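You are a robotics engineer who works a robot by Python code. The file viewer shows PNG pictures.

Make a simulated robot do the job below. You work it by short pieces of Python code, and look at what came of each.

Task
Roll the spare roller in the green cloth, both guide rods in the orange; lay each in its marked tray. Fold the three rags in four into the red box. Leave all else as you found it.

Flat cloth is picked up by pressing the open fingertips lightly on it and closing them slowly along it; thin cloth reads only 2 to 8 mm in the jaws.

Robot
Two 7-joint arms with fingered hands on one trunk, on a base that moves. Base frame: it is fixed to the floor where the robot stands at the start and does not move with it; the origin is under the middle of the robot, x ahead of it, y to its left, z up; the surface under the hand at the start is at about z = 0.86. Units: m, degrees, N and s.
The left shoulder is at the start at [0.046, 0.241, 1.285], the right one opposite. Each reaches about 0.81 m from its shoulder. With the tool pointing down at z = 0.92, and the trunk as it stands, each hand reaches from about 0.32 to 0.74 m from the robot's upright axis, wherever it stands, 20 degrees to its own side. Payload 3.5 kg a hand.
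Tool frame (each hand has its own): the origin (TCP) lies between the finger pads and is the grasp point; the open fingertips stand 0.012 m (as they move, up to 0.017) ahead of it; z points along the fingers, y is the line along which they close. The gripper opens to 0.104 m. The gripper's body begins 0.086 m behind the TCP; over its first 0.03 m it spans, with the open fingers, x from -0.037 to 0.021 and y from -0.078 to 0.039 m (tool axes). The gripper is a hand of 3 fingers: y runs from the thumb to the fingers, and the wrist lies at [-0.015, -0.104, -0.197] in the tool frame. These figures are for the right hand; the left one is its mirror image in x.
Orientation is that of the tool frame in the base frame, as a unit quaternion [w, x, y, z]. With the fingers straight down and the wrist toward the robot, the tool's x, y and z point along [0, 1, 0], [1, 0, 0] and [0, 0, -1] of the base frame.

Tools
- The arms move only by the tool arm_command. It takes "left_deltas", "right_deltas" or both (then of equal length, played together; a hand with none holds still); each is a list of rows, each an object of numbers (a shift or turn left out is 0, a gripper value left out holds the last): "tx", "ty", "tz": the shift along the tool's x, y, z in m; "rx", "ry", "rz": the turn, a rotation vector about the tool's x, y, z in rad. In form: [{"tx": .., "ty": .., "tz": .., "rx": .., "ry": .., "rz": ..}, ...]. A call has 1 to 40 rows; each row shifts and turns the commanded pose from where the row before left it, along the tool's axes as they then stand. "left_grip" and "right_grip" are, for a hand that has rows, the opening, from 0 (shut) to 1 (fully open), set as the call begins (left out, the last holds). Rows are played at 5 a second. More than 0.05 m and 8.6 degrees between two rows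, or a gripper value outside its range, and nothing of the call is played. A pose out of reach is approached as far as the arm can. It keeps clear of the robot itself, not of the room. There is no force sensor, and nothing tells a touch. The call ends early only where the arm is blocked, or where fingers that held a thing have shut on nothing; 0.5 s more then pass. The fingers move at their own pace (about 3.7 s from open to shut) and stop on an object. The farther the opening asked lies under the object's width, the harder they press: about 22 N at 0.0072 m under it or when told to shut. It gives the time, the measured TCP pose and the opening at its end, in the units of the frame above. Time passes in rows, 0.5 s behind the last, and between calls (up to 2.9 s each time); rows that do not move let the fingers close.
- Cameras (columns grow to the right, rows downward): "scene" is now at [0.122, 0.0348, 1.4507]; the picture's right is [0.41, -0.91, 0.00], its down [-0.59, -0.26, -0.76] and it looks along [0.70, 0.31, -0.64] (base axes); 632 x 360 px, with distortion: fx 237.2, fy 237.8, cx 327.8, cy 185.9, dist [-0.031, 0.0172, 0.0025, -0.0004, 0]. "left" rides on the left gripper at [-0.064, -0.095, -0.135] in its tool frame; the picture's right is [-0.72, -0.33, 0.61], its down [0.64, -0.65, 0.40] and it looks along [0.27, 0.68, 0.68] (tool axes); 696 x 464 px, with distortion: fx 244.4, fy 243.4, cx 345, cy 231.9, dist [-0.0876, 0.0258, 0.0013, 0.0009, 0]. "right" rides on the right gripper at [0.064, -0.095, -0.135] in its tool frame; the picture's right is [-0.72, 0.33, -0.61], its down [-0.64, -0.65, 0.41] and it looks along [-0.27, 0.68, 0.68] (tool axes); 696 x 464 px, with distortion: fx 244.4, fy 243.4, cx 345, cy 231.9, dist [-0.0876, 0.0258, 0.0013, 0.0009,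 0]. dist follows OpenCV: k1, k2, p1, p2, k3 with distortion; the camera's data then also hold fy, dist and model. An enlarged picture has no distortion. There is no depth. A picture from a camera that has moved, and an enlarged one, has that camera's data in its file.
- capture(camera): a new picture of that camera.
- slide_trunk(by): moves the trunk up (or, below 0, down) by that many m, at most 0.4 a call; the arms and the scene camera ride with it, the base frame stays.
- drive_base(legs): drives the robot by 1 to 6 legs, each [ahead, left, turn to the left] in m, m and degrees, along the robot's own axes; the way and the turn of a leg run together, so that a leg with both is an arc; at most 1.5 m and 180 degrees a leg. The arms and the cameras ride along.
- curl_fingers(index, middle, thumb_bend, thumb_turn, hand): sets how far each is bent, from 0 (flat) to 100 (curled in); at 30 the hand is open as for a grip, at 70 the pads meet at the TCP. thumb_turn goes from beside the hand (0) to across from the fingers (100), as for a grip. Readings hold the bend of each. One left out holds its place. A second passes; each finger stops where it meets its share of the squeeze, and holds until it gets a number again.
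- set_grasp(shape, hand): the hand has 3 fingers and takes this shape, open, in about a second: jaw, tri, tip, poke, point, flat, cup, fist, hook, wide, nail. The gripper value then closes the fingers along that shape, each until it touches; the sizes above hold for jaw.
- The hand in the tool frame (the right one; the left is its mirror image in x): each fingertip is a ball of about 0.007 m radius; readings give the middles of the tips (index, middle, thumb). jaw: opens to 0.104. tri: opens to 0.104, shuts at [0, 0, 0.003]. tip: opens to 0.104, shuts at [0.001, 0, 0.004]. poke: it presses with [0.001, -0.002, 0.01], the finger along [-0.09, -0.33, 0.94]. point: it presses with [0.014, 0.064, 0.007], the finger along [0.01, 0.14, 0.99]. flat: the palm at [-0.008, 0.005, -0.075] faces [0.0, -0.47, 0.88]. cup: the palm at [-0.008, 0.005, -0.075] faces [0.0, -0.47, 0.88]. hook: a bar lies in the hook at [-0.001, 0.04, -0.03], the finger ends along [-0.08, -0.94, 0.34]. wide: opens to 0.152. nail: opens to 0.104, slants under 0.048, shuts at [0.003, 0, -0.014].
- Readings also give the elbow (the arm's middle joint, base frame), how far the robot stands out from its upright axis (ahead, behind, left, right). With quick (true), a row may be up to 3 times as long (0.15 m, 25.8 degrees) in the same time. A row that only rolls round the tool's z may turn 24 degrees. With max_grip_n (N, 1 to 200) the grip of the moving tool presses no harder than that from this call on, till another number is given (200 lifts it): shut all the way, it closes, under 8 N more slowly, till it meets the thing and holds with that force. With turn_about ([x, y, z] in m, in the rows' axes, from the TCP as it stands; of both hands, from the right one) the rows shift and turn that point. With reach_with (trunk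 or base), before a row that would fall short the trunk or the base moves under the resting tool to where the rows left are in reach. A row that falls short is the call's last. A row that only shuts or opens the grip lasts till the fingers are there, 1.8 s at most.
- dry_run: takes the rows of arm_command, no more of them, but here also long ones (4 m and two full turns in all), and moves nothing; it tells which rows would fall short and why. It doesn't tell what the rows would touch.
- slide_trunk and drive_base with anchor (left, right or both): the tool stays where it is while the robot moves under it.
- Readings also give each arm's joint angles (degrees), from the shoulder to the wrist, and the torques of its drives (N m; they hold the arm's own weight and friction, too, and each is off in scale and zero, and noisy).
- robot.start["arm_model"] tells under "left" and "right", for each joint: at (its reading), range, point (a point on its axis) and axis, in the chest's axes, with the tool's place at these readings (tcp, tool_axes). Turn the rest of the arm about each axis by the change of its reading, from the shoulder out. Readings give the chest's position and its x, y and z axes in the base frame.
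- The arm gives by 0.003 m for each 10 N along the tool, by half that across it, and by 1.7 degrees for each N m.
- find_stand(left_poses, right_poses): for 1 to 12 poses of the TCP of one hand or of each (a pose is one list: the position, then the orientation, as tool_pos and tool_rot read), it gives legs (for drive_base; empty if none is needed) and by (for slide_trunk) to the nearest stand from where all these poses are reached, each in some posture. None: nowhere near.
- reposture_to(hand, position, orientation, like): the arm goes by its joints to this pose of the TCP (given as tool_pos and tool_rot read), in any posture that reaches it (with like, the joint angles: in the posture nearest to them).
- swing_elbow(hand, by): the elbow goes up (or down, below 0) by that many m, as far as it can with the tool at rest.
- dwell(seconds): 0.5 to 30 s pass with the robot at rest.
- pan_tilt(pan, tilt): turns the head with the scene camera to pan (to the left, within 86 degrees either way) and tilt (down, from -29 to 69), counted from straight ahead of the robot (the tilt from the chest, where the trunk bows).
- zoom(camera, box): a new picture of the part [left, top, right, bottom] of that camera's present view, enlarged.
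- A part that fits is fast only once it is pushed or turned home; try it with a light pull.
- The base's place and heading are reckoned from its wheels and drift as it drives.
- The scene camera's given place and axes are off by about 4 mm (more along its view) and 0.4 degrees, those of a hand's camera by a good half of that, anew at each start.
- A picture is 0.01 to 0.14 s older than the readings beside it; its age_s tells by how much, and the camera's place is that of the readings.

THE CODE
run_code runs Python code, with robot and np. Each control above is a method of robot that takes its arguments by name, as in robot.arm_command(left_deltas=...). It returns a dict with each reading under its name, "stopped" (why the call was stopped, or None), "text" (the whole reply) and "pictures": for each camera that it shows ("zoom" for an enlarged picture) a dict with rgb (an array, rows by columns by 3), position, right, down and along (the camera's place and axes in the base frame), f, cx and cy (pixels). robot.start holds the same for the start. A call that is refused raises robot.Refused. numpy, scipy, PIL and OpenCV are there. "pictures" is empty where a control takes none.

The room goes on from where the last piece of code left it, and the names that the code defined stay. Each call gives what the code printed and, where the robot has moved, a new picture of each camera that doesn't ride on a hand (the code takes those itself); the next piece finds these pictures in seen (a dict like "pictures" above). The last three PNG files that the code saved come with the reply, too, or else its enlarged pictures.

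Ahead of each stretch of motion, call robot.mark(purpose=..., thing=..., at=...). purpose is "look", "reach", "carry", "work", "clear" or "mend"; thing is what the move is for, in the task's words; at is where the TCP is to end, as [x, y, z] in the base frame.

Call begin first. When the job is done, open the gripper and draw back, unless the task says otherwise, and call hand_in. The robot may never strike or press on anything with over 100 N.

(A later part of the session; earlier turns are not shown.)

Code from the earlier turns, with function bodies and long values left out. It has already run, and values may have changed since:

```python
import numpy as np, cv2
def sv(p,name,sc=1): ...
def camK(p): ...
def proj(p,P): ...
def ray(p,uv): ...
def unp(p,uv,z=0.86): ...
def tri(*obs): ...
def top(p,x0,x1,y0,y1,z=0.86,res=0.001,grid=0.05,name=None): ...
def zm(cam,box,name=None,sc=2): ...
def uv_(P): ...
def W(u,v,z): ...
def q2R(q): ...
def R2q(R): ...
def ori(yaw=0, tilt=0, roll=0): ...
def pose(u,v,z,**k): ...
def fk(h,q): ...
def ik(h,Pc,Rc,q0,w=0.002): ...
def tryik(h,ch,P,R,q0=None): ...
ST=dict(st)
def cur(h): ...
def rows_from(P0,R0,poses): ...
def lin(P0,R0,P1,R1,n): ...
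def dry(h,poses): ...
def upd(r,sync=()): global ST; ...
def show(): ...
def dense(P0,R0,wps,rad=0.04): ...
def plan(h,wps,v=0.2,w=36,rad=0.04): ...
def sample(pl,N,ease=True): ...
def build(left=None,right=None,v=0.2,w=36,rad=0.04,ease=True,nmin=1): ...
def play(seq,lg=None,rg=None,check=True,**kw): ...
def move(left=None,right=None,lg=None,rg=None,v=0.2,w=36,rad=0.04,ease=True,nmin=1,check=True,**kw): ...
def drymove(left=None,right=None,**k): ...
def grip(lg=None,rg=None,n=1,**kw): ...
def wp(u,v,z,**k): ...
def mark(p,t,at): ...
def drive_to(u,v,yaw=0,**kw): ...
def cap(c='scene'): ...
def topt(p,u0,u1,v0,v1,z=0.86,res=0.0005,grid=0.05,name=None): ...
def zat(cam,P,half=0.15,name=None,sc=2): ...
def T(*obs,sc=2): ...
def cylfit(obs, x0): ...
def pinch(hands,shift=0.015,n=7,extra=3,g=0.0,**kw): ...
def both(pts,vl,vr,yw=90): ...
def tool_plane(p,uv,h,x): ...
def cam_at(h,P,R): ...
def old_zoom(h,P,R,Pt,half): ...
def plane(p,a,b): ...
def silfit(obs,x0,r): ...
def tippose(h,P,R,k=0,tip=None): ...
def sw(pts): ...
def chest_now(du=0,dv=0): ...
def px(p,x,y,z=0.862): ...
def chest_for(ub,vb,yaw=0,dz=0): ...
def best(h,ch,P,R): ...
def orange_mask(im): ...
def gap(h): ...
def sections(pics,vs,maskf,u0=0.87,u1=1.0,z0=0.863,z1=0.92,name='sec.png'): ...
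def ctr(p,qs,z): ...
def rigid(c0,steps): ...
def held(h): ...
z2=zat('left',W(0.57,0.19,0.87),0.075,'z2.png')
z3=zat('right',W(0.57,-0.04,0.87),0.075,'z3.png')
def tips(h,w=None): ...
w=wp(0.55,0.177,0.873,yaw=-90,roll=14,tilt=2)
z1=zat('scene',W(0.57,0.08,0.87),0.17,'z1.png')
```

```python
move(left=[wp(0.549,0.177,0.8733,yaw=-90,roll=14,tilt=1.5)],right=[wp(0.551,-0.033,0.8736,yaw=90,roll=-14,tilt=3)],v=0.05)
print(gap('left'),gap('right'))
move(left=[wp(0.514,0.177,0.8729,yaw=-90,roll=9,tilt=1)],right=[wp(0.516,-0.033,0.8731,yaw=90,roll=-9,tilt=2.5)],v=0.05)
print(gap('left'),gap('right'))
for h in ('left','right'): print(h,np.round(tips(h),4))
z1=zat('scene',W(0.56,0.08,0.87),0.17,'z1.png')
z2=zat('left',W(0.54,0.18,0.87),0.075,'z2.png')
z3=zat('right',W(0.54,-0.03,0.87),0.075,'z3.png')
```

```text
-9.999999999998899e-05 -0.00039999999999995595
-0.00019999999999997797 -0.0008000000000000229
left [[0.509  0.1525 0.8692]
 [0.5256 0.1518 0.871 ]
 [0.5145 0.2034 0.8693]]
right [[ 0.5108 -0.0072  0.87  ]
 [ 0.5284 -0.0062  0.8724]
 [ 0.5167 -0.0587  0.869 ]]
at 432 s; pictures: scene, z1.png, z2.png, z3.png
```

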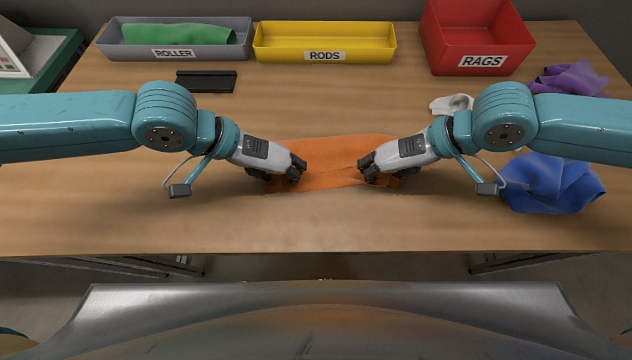

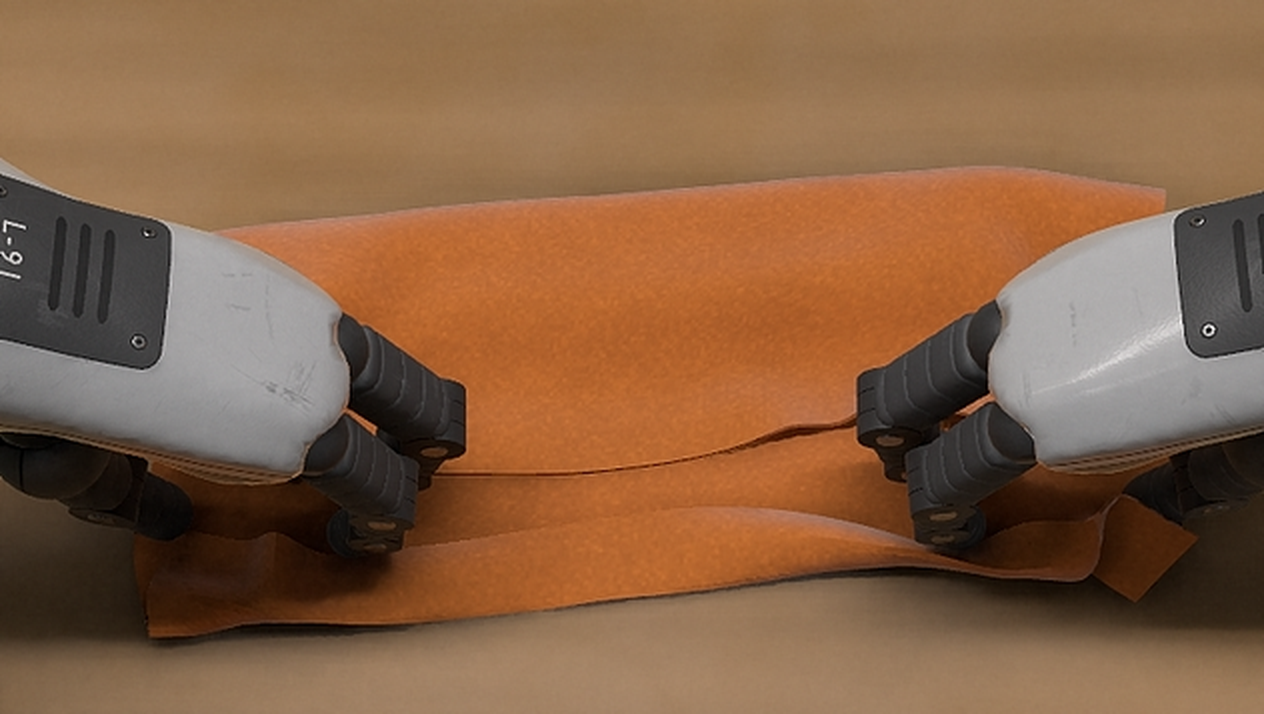

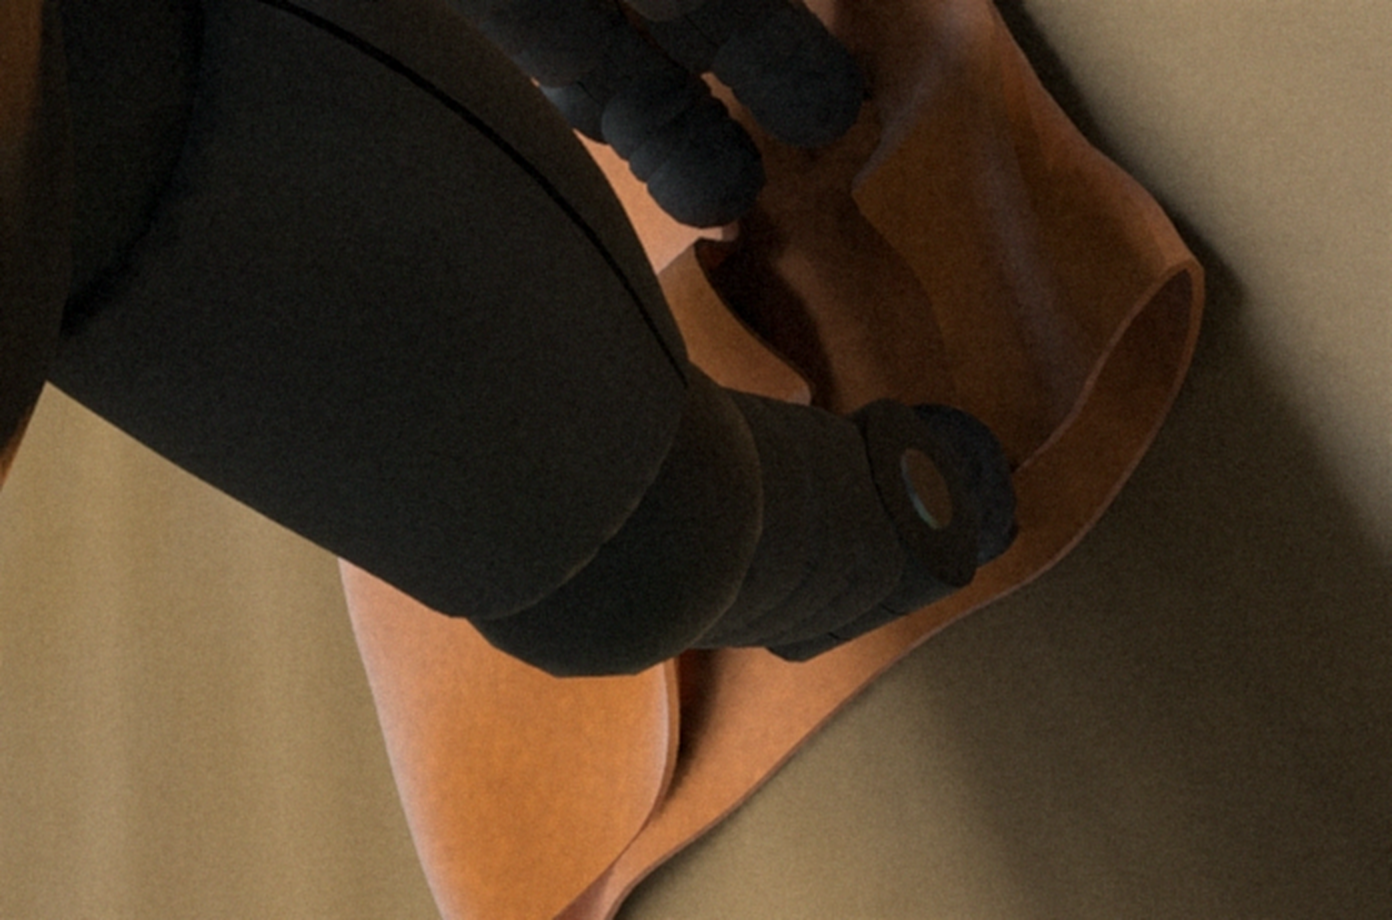

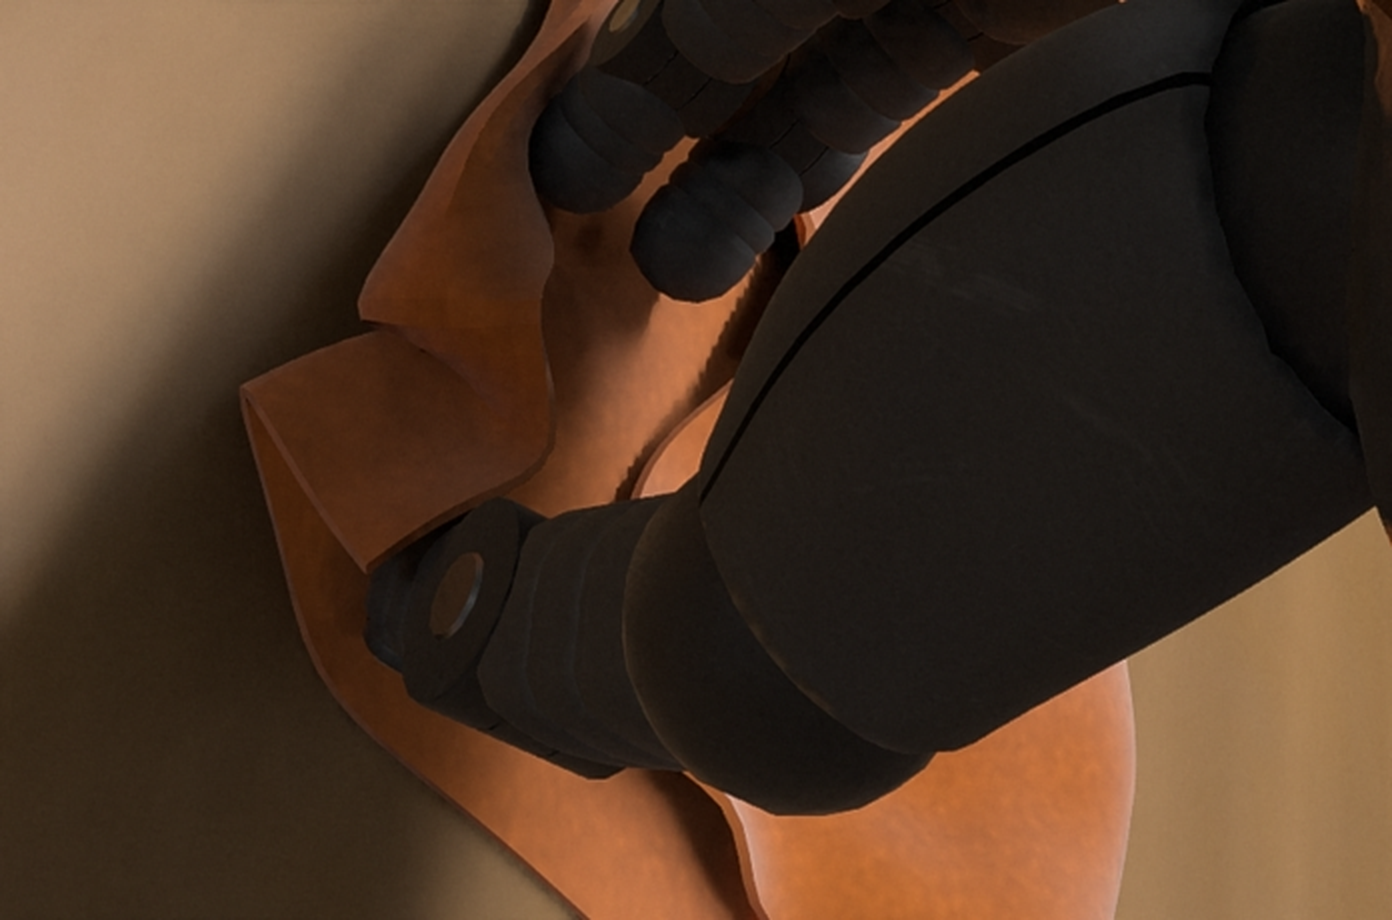

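```python
T((z1,(272,533)),(z2,(853,190)))
T((z1,(150,636)),(z2,(1198,265)))
T((z1,(1196,538)),(z3,(368,572)))
T((z1,(1137,600)),(z3,(242,388)))
T((z1,(1085,580)),(z3,(358,305)))
T((z1,(1125,497)),(z3,(545,465)))
for q in [(250,230),(600,197),(990,168)]:
    print(q,np.round(px(z1,*q,z=0.877),3))
for q in [(450,545),(450,622),(700,510),(700,592)]:
    print(q,[np.round(px(z1,*q,z=z)[:2],3).tolist() for z in (0.864,0.872)])
```

```text
[0.504 0.174 0.876] [0.0004, 0.0004]
[0.4777 0.2039 0.8701] [0.0001, 0.0001]
[ 0.5068 -0.0666  0.8697] [0.0003, 0.0003]
[ 0.4942 -0.053   0.8562] [0.0006, 0.0006]
[ 0.499  -0.039   0.8593] [0.0002, 0.0002]
[ 0.5171 -0.0483  0.8739] [0.0007, 0.0007]
(250, 230) [0.599 0.188 0.877]
(600, 197) [0.611 0.09  0.877]
(990, 168) [ 0.621 -0.021  0.877]
(450, 545) [[0.507, 0.129], [0.503, 0.128]]
(450, 622) [[0.485, 0.128], [0.481, 0.127]]
(700, 510) [[0.518, 0.063], [0.513, 0.063]]
(700, 592) [[0.493, 0.063], [0.49, 0.064]]
at 432 s; pictures: none, as the robot has not moved
```

```python
mark('work','orange cloth',W(0.47,0.195,0.875))
move(left=[wp(0.517,0.178,0.877,yaw=-90,roll=9,tilt=-2),wp(0.518,0.196,0.876,yaw=-90,roll=9,tilt=-2),wp(0.512,0.196,0.8752,yaw=-90,roll=8,tilt=-2)],v=0.05,rad=0.003)
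move(left=[wp(0.468,0.196,0.8752,yaw=-90,roll=2,tilt=-2)],right=[wp(0.478,-0.033,0.8738,yaw=90,roll=-3,tilt=2)],v=0.05)
print(gap('left'),gap('right'))
for h in ('left','right'): print(h,np.round(tips(h),4))
z1=zat('scene',W(0.53,0.08,0.87),0.17,'z1.png')
z2=zat('left',W(0.50,0.18,0.87),0.075,'z2.png')
z3=zat('right',W(0.50,-0.03,0.87),0.075,'z3.png')
```

```text
0.00019999999999997797 -0.00029999999999996696
left [[0.462  0.1714 0.8706]
 [0.479  0.1709 0.8703]
 [0.4671 0.2232 0.8725]]
right [[ 0.4726 -0.0074  0.8706]
 [ 0.4887 -0.0081  0.8715]
 [ 0.4785 -0.0582  0.8702]]
at 435 s; pictures: scene, z1.png, z2.png, z3.png
```

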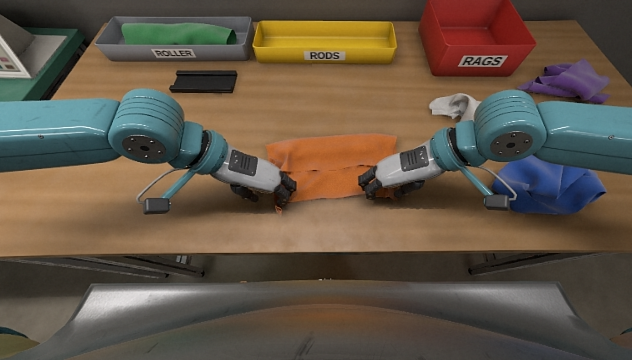

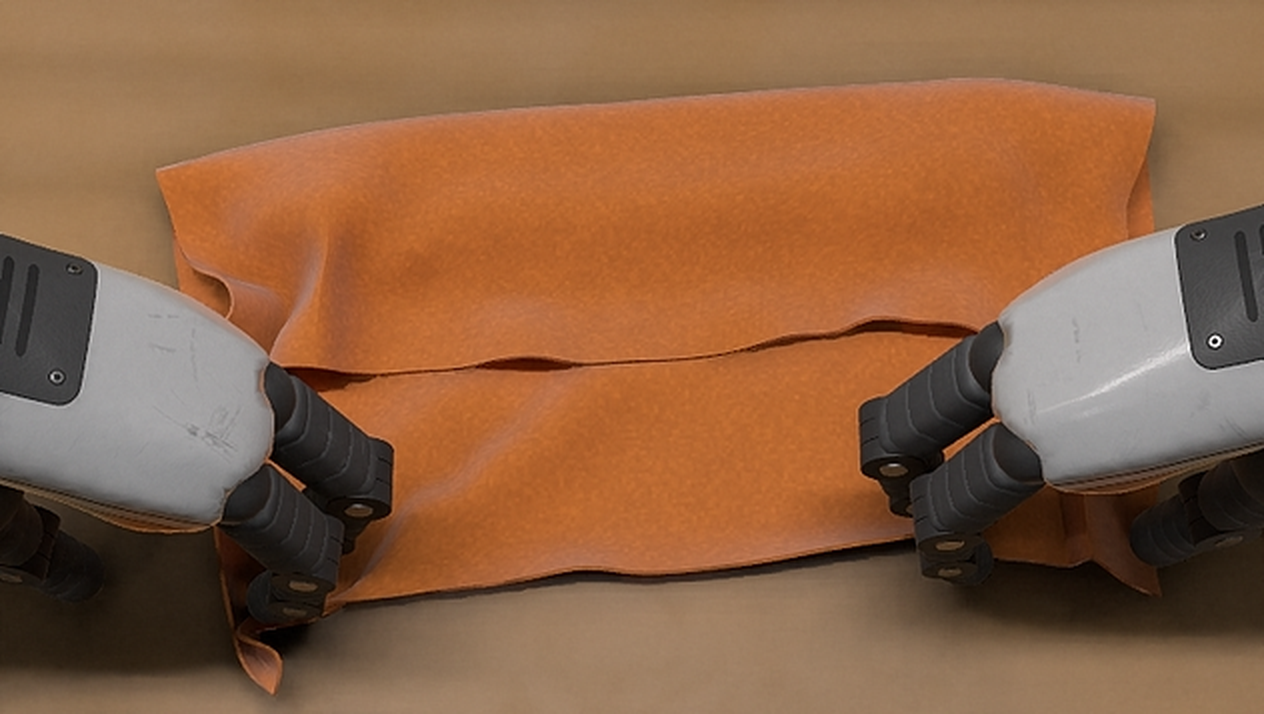

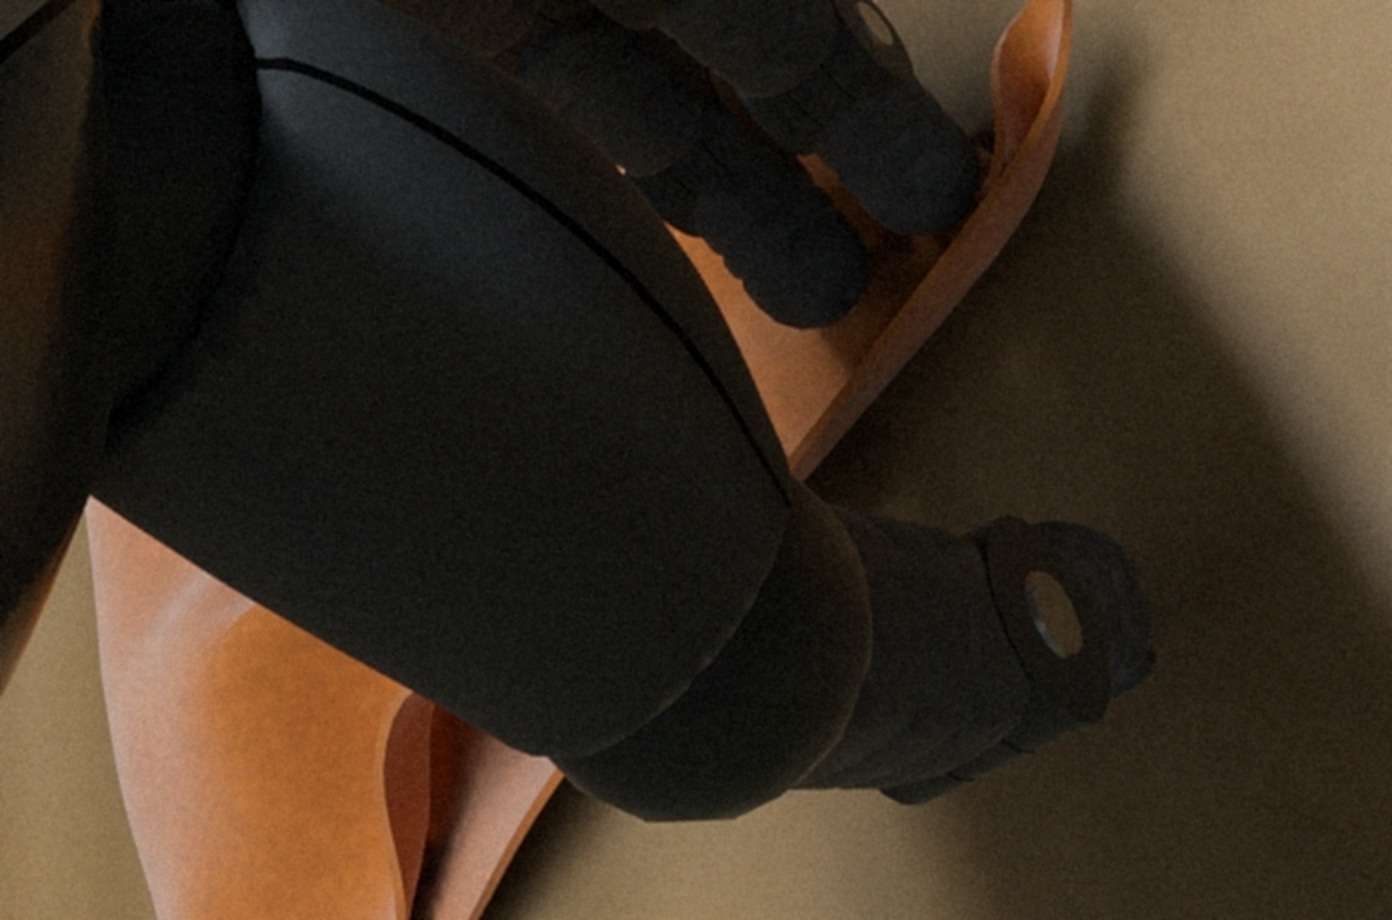

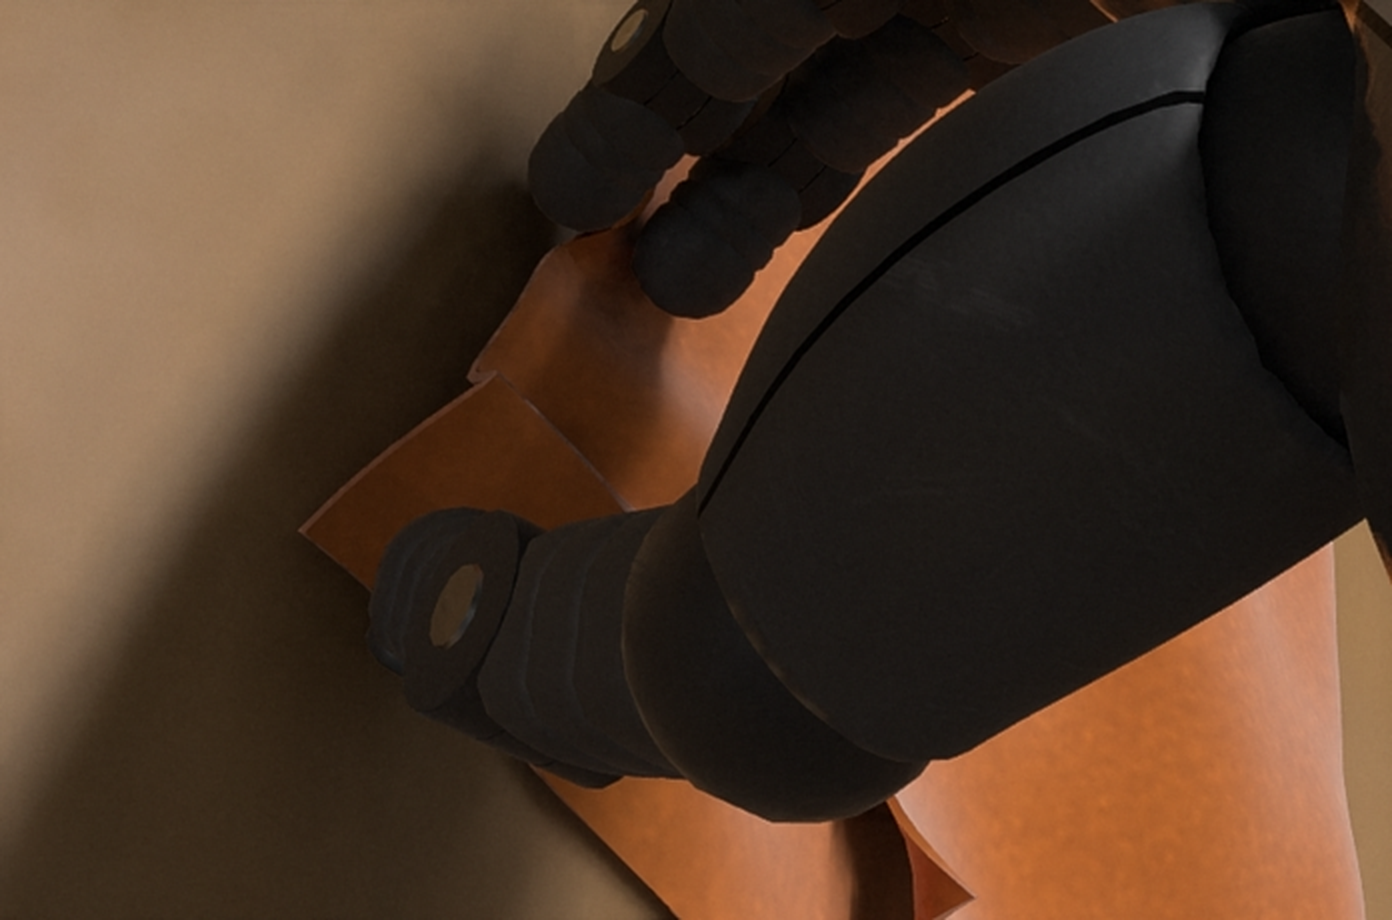

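```python
a2=zat('left',W(0.465,0.175,0.875),0.05,'a2.png')
a1=zat('scene',W(0.48,0.17,0.87),0.07,'a1.png')
T((z1,(1160,597)),(z3,(300,531)))
T((z1,(1088,560)),(z3,(492,372)))
for q in [(340,603),(450,590),(650,573),(900,540),(1020,563)]:
    print(q,[np.round(px(z1,*q,z=z)[:2],3).tolist() for z in (0.862,0.868)])
for q in [(157,170),(330,130),(600,103),(970,78),(1156,100)]:
    print(q,[np.round(px(z1,*q,z=z)[:2],3).tolist() for z in (0.868,0.877)])
for q in [(330,372),(600,364),(900,320)]:
    print(q,[np.round(px(z1,*q,z=z)[:2],3).tolist() for z in (0.864,)])
print(np.round(px(z3,535,770),3))
```

```text
[ 0.4677 -0.0588  0.8548] [0.0005, 0.0005]
[ 0.4736 -0.0377  0.8667] [0.0001, 0.0001]
(340, 603) [[0.463, 0.157], [0.461, 0.156]]
(450, 590) [[0.467, 0.129], [0.465, 0.128]]
(650, 573) [[0.472, 0.076], [0.469, 0.076]]
(900, 540) [[0.482, 0.01], [0.479, 0.011]]
(1020, 563) [[0.475, -0.021], [0.472, -0.02]]
(157, 170) [[0.596, 0.219], [0.589, 0.216]]
(330, 130) [[0.61, 0.17], [0.603, 0.168]]
(600, 103) [[0.62, 0.091], [0.613, 0.09]]
(970, 78) [[0.629, -0.019], [0.622, -0.017]]
(1156, 100) [[0.621, -0.074], [0.614, -0.07]]
(330, 372) [[0.531, 0.164]]
(600, 364) [[0.534, 0.09]]
(900, 320) [[0.548, 0.006]]
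[ 0.499 -0.068  0.862]
at 435 s; pictures: a2.png, a1.png
```

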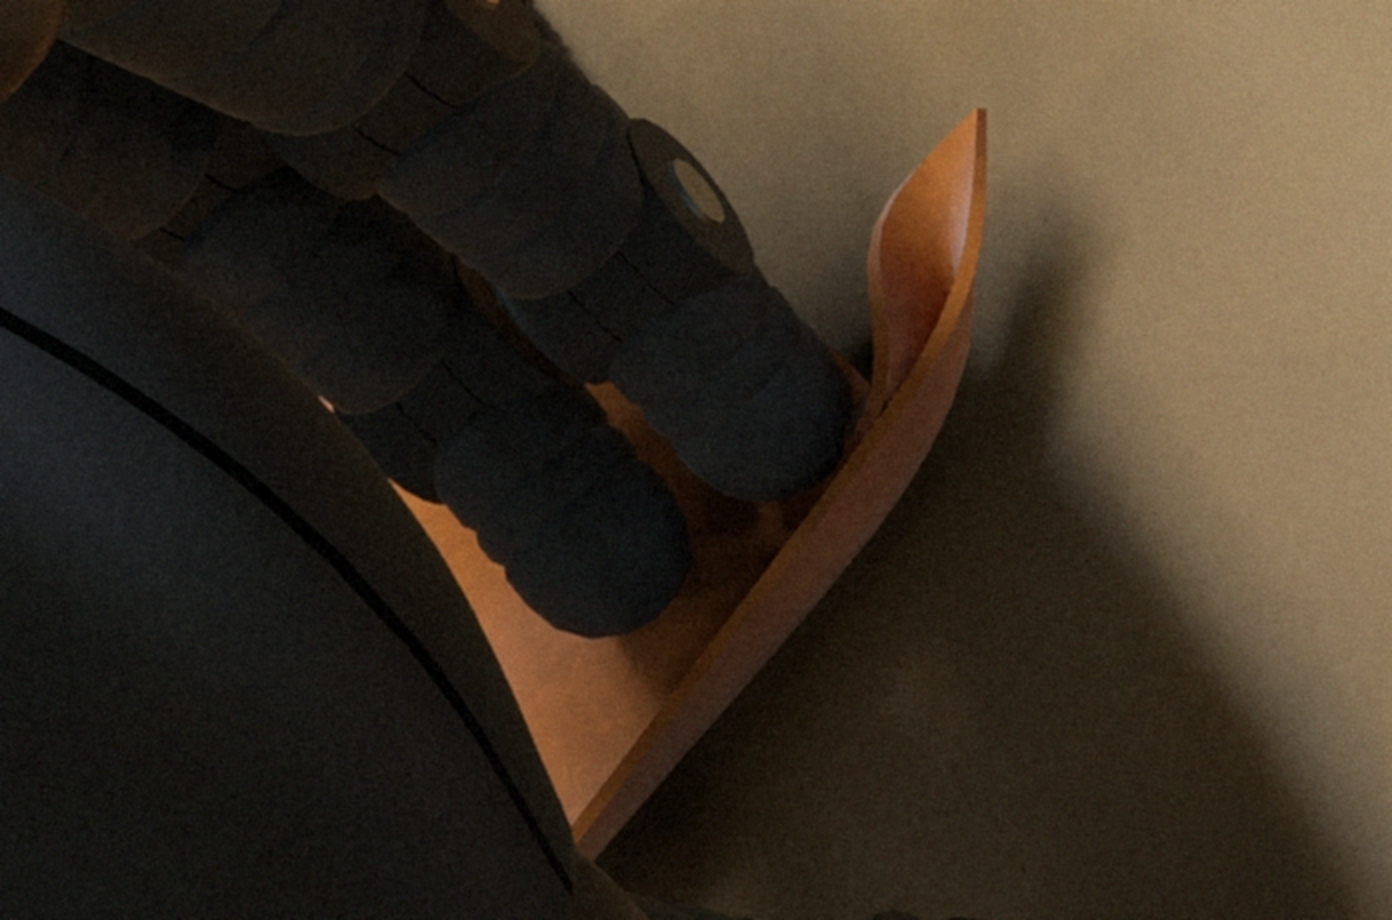

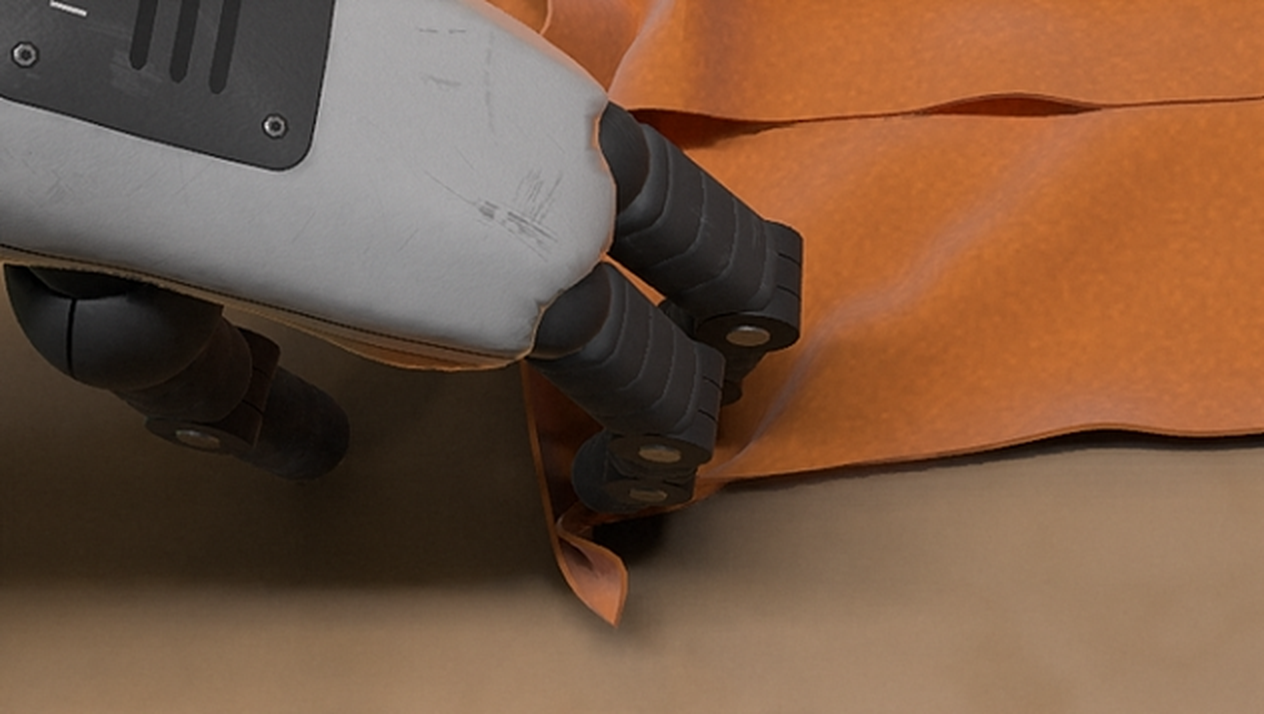

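```python
mark('reach','orange cloth',W(0.473,0.174,0.871))
move(left=[wp(0.471,0.192,0.878,yaw=-90,roll=0,tilt=0),wp(0.473,0.188,0.877,yaw=-90),wp(0.473,0.188,0.8703,yaw=-90,tilt=1)],
     right=[wp(0.481,-0.035,0.880,yaw=90),wp(0.488,-0.040,0.879,yaw=90),wp(0.488,-0.040,0.8706,yaw=90,tilt=2)],rg=0.27,v=0.04,rad=0.003)
print(gap('left'),gap('right'))
pinch(['left','right'],{'left':0.015,'right':0.009},n=7,extra=2)
show(); print(held('left'),held('right'))
z1=zat('scene',W(0.53,0.08,0.87),0.17,'z1.png')
z2=zat('left',W(0.485,0.18,0.87),0.06,'z2.png')
z3=zat('right',W(0.495,-0.035,0.87),0.06,'z3.png')
```

```text
STOPPED: stopped in row 5 (right hand): the held thing left the tool; the commanded pose is now the measured one
time_s: 436.9
left_tool_pos: [0.4967, 0.1112, 0.8727]
left_tool_rot: [0.008, 0.997, -0.08, 0.0]
left_opening: 0.0376
left_shape: jaw
left_bend: [56.0, 56.0, 55.0, 100.0]
left_fingertips: [[-0.006, 0.0251, 0.0034], [0.011, 0.0255, 0.0044], [-0.001, -0.0268, 0.0032]]
left_joint angles: [83.1, 56.3, -93.4, 132.2, 82.9, -47.0, -18.0]
left_joint torques: [7.69, 0.6, 3.85, 1.6, 0.15, 0.44, 0.11]
left_elbow: [0.482, 0.488, 1.108]
right_tool_pos: [0.4759, -0.1151, 0.8734]
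right_tool_rot: [0.0, 0.078, 0.997, 0.014]
right_opening: 0.0275
right_shape: jaw
right_bend: [59.0, 59.0, 59.0, 100.0]
right_finge
Traceback (most recent call last):
  File "code174", line 2, in <module>
    move(left=[wp(0.471,0.192,0.878,yaw=-90,roll=0,tilt=0),wp(0.473,0.188,0.877,yaw=-90),wp(0.473,0.188,0.8703,yaw=-90,tilt=1)],
    ~~~~^^^^^^^^^^^^^^^^^^^^^^^^^^^^^^^^^^^^^^^^^^^^^^^^^^^^^^^^^^^^^^^^^^^^^^^^^^^^^^^^^^^^^^^^^^^^^^^^^^^^^^^^^^^^^^^^^^^^^^^^
  File "code10", line 64, in move
    return play(build(left,right,v,w,rad,ease,nmin),lg,rg,check,**kw)
  File "code10", line 61, in play
    raise RuntimeError('stopped')
RuntimeError: stopped
at 437 s; pictures: scene
```

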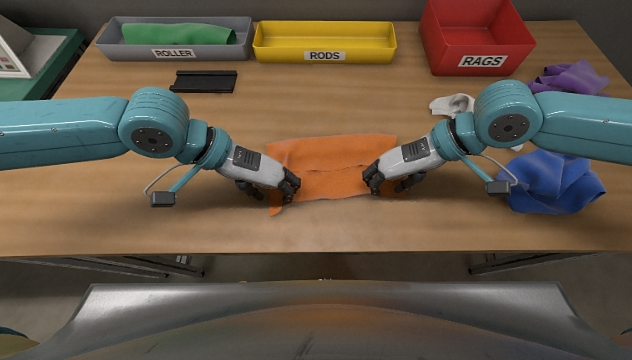

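```python
upd(ST,sync=('left','right')) if False else None
show()
move(left=[wp(0.473,0.188,0.8703,yaw=-90,tilt=1)],right=[wp(0.488,-0.040,0.8706,yaw=90,tilt=2)],v=0.04)
print(gap('left'),gap('right'))
pinch(['left','right'],{'left':0.015,'right':0.009},n=7,extra=2)
show(); print(held('left'),held('right'))
z1=zat('scene',W(0.53,0.08,0.87),0.17,'z1.png')
z2=zat('left',W(0.485,0.18,0.87),0.06,'z2.png')
z3=zat('right',W(0.495,-0.035,0.87),0.06,'z3.png')
```

```text
left uvz [0.4732 0.1875 0.8727] cmd-meas [0. 0. 0.] dang 0.0 open 0.0376 jaw q [83, 56, -93, 132, 83, -47, -18] elb [0.4  0.56 1.11]
right uvz [ 0.488  -0.0392  0.8734] cmd-meas [0. 0. 0.] dang 0.0 open 0.0275 jaw q [80, 59, -89, 129, 88, -48, -25] elb [ 0.39 -0.4   1.1 ]
base [0.1382 0.0785] -8.7 chest z 1.1661 t 436.9
-0.0020999999999999908 -0.0022999999999999687
left uvz [0.473  0.1726 0.8733] cmd-meas [ 0.      0.0004 -0.003 ] dang 0.4 open 0.0 jaw q [83, 53, -93, 132, 80, -47, -14] elb [0.41 0.55 1.1 ]
right uvz [ 0.4879 -0.0308  0.8712] cmd-meas [ 0.0001 -0.0002 -0.0006] dang 0.2 open 0.0 jaw q [79, 58, -89, 129, 87, -48, -24] elb [ 0.39 -0.4   1.1 ]
base [0.1382 0.0785] -8.7 chest z 1.1662 t 440.0
(0.0143, 0.0114, 0.0144) (0.009, 0.0044, 0.0017)
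at 440 s; pictures: scene, z1.png, z2.png, z3.png
```

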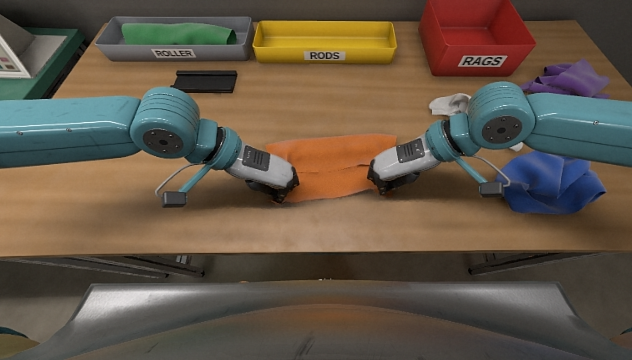

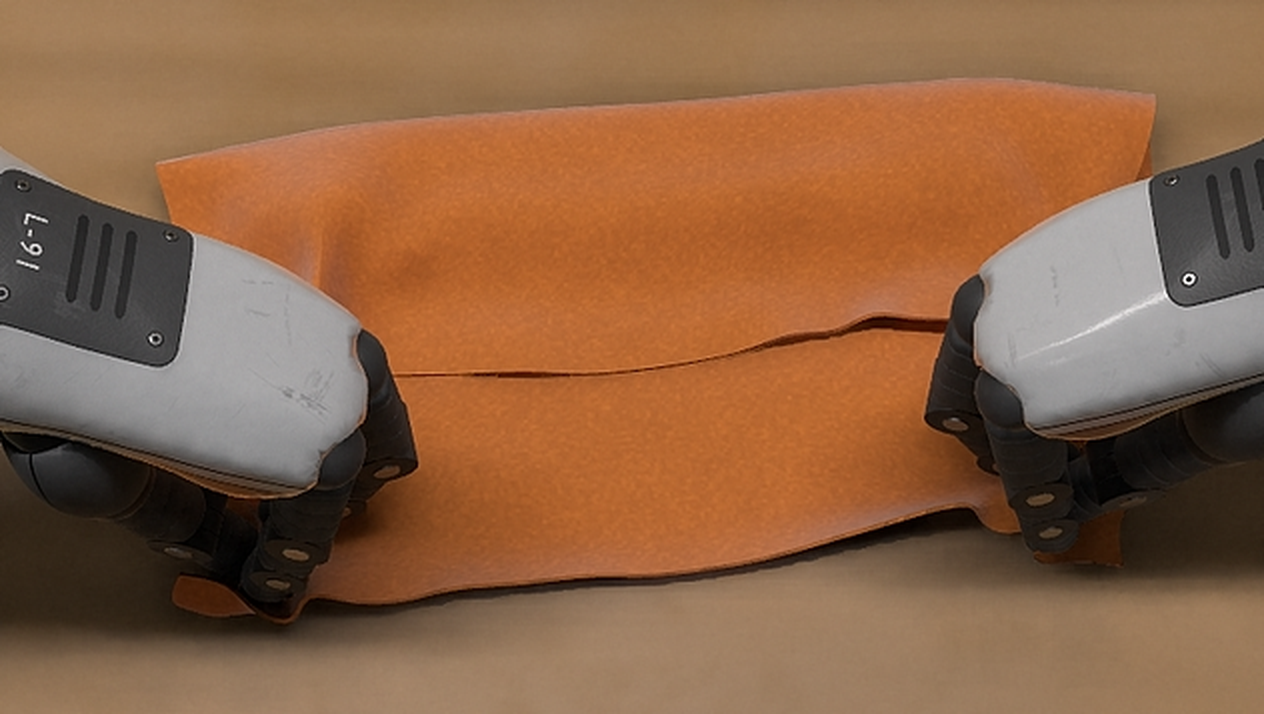

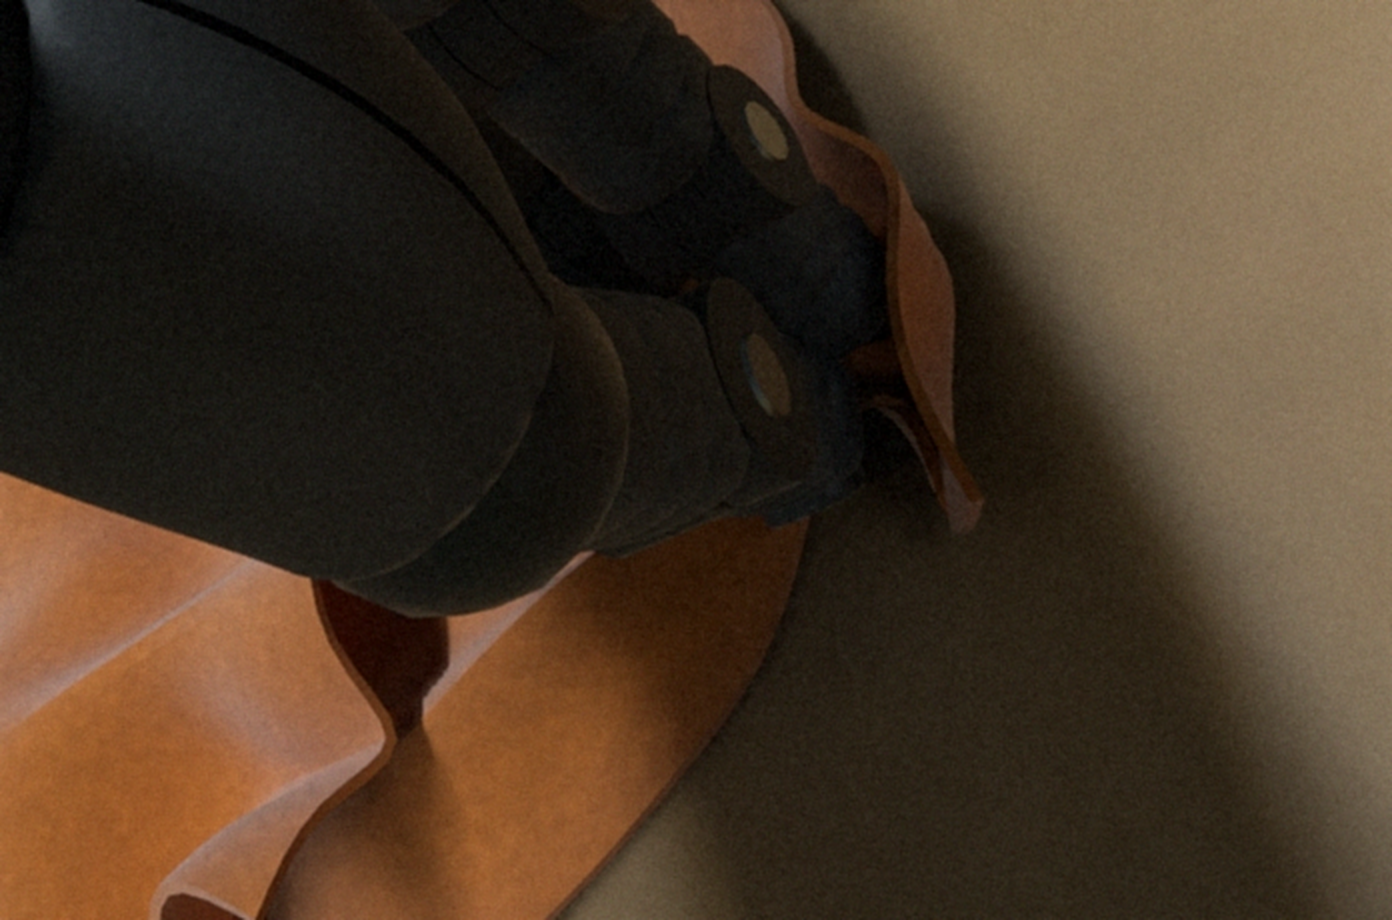

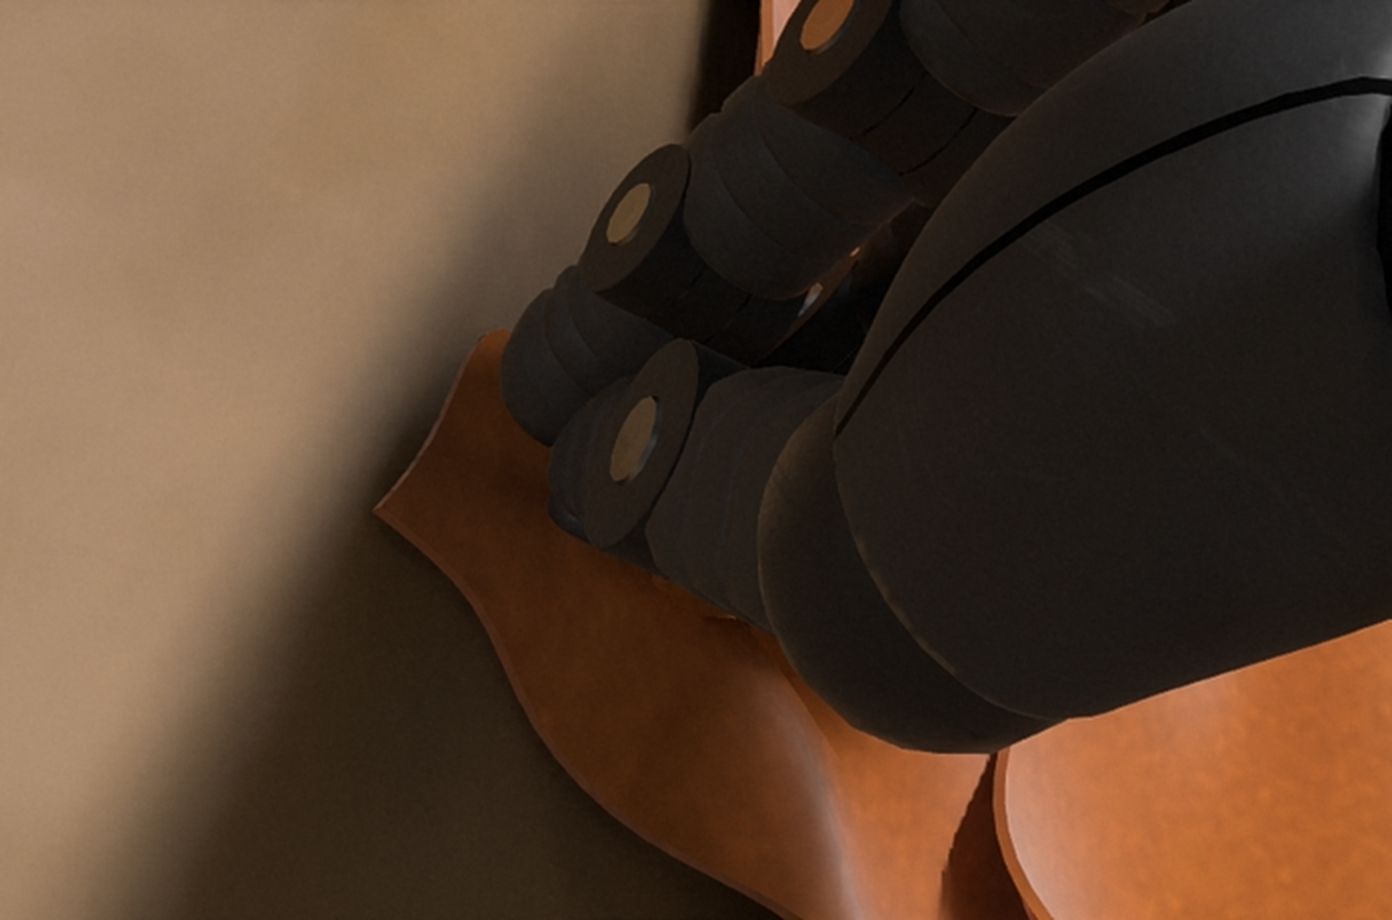

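```python
for q in [(375,512),(480,610),(560,765),(760,905),(490,335)]:
    print(q,np.round(px(z3,*q,z=0.862),3))
for q in [(1120,565),(1040,562),(990,530),(970,510),(880,527)]:
    print(q,np.round(px(z1,*q,z=0.862),3),np.round(px(z1,*q,z=0.87),3))
mark('mend','orange cloth',W(0.496,-0.012,0.87))
move(right=[wp(0.490,-0.030,0.880,yaw=90,tilt=1),wp(0.496,-0.024,0.882,yaw=90,tilt=1)],v=0.04,rad=0.004)
grip(rg=0.35,n=1)
z3=zat('right',W(0.495,-0.025,0.87),0.06,'z3.png'); print(np.round(tips('right'),4))
z1=zat('scene',W(0.50,-0.01,0.87),0.08,'z1.png')
```

```text
(375, 512) [ 0.473 -0.054  0.862]
(480, 610) [ 0.485 -0.055  0.862]
(560, 765) [ 0.498 -0.062  0.862]
(760, 905) [ 0.521 -0.062  0.862]
(490, 335) [ 0.475 -0.033  0.862]
(1120, 565) [ 0.474 -0.047  0.862] [ 0.471 -0.045  0.87 ]
(1040, 562) [ 0.475 -0.026  0.862] [ 0.472 -0.024  0.87 ]
(990, 530) [ 0.484 -0.014  0.862] [ 0.481 -0.012  0.87 ]
(970, 510) [ 0.49  -0.009  0.862] [ 0.486 -0.008  0.87 ]
(880, 527) [0.485 0.015 0.862] [0.481 0.016 0.87 ]
[[ 4.892e-01  1.300e-03  8.786e-01]
 [ 5.073e-01  2.000e-04  8.781e-01]
 [ 4.961e-01 -4.970e-02  8.781e-01]]
at 443 s; pictures: scene, z3.png, z1.png
```

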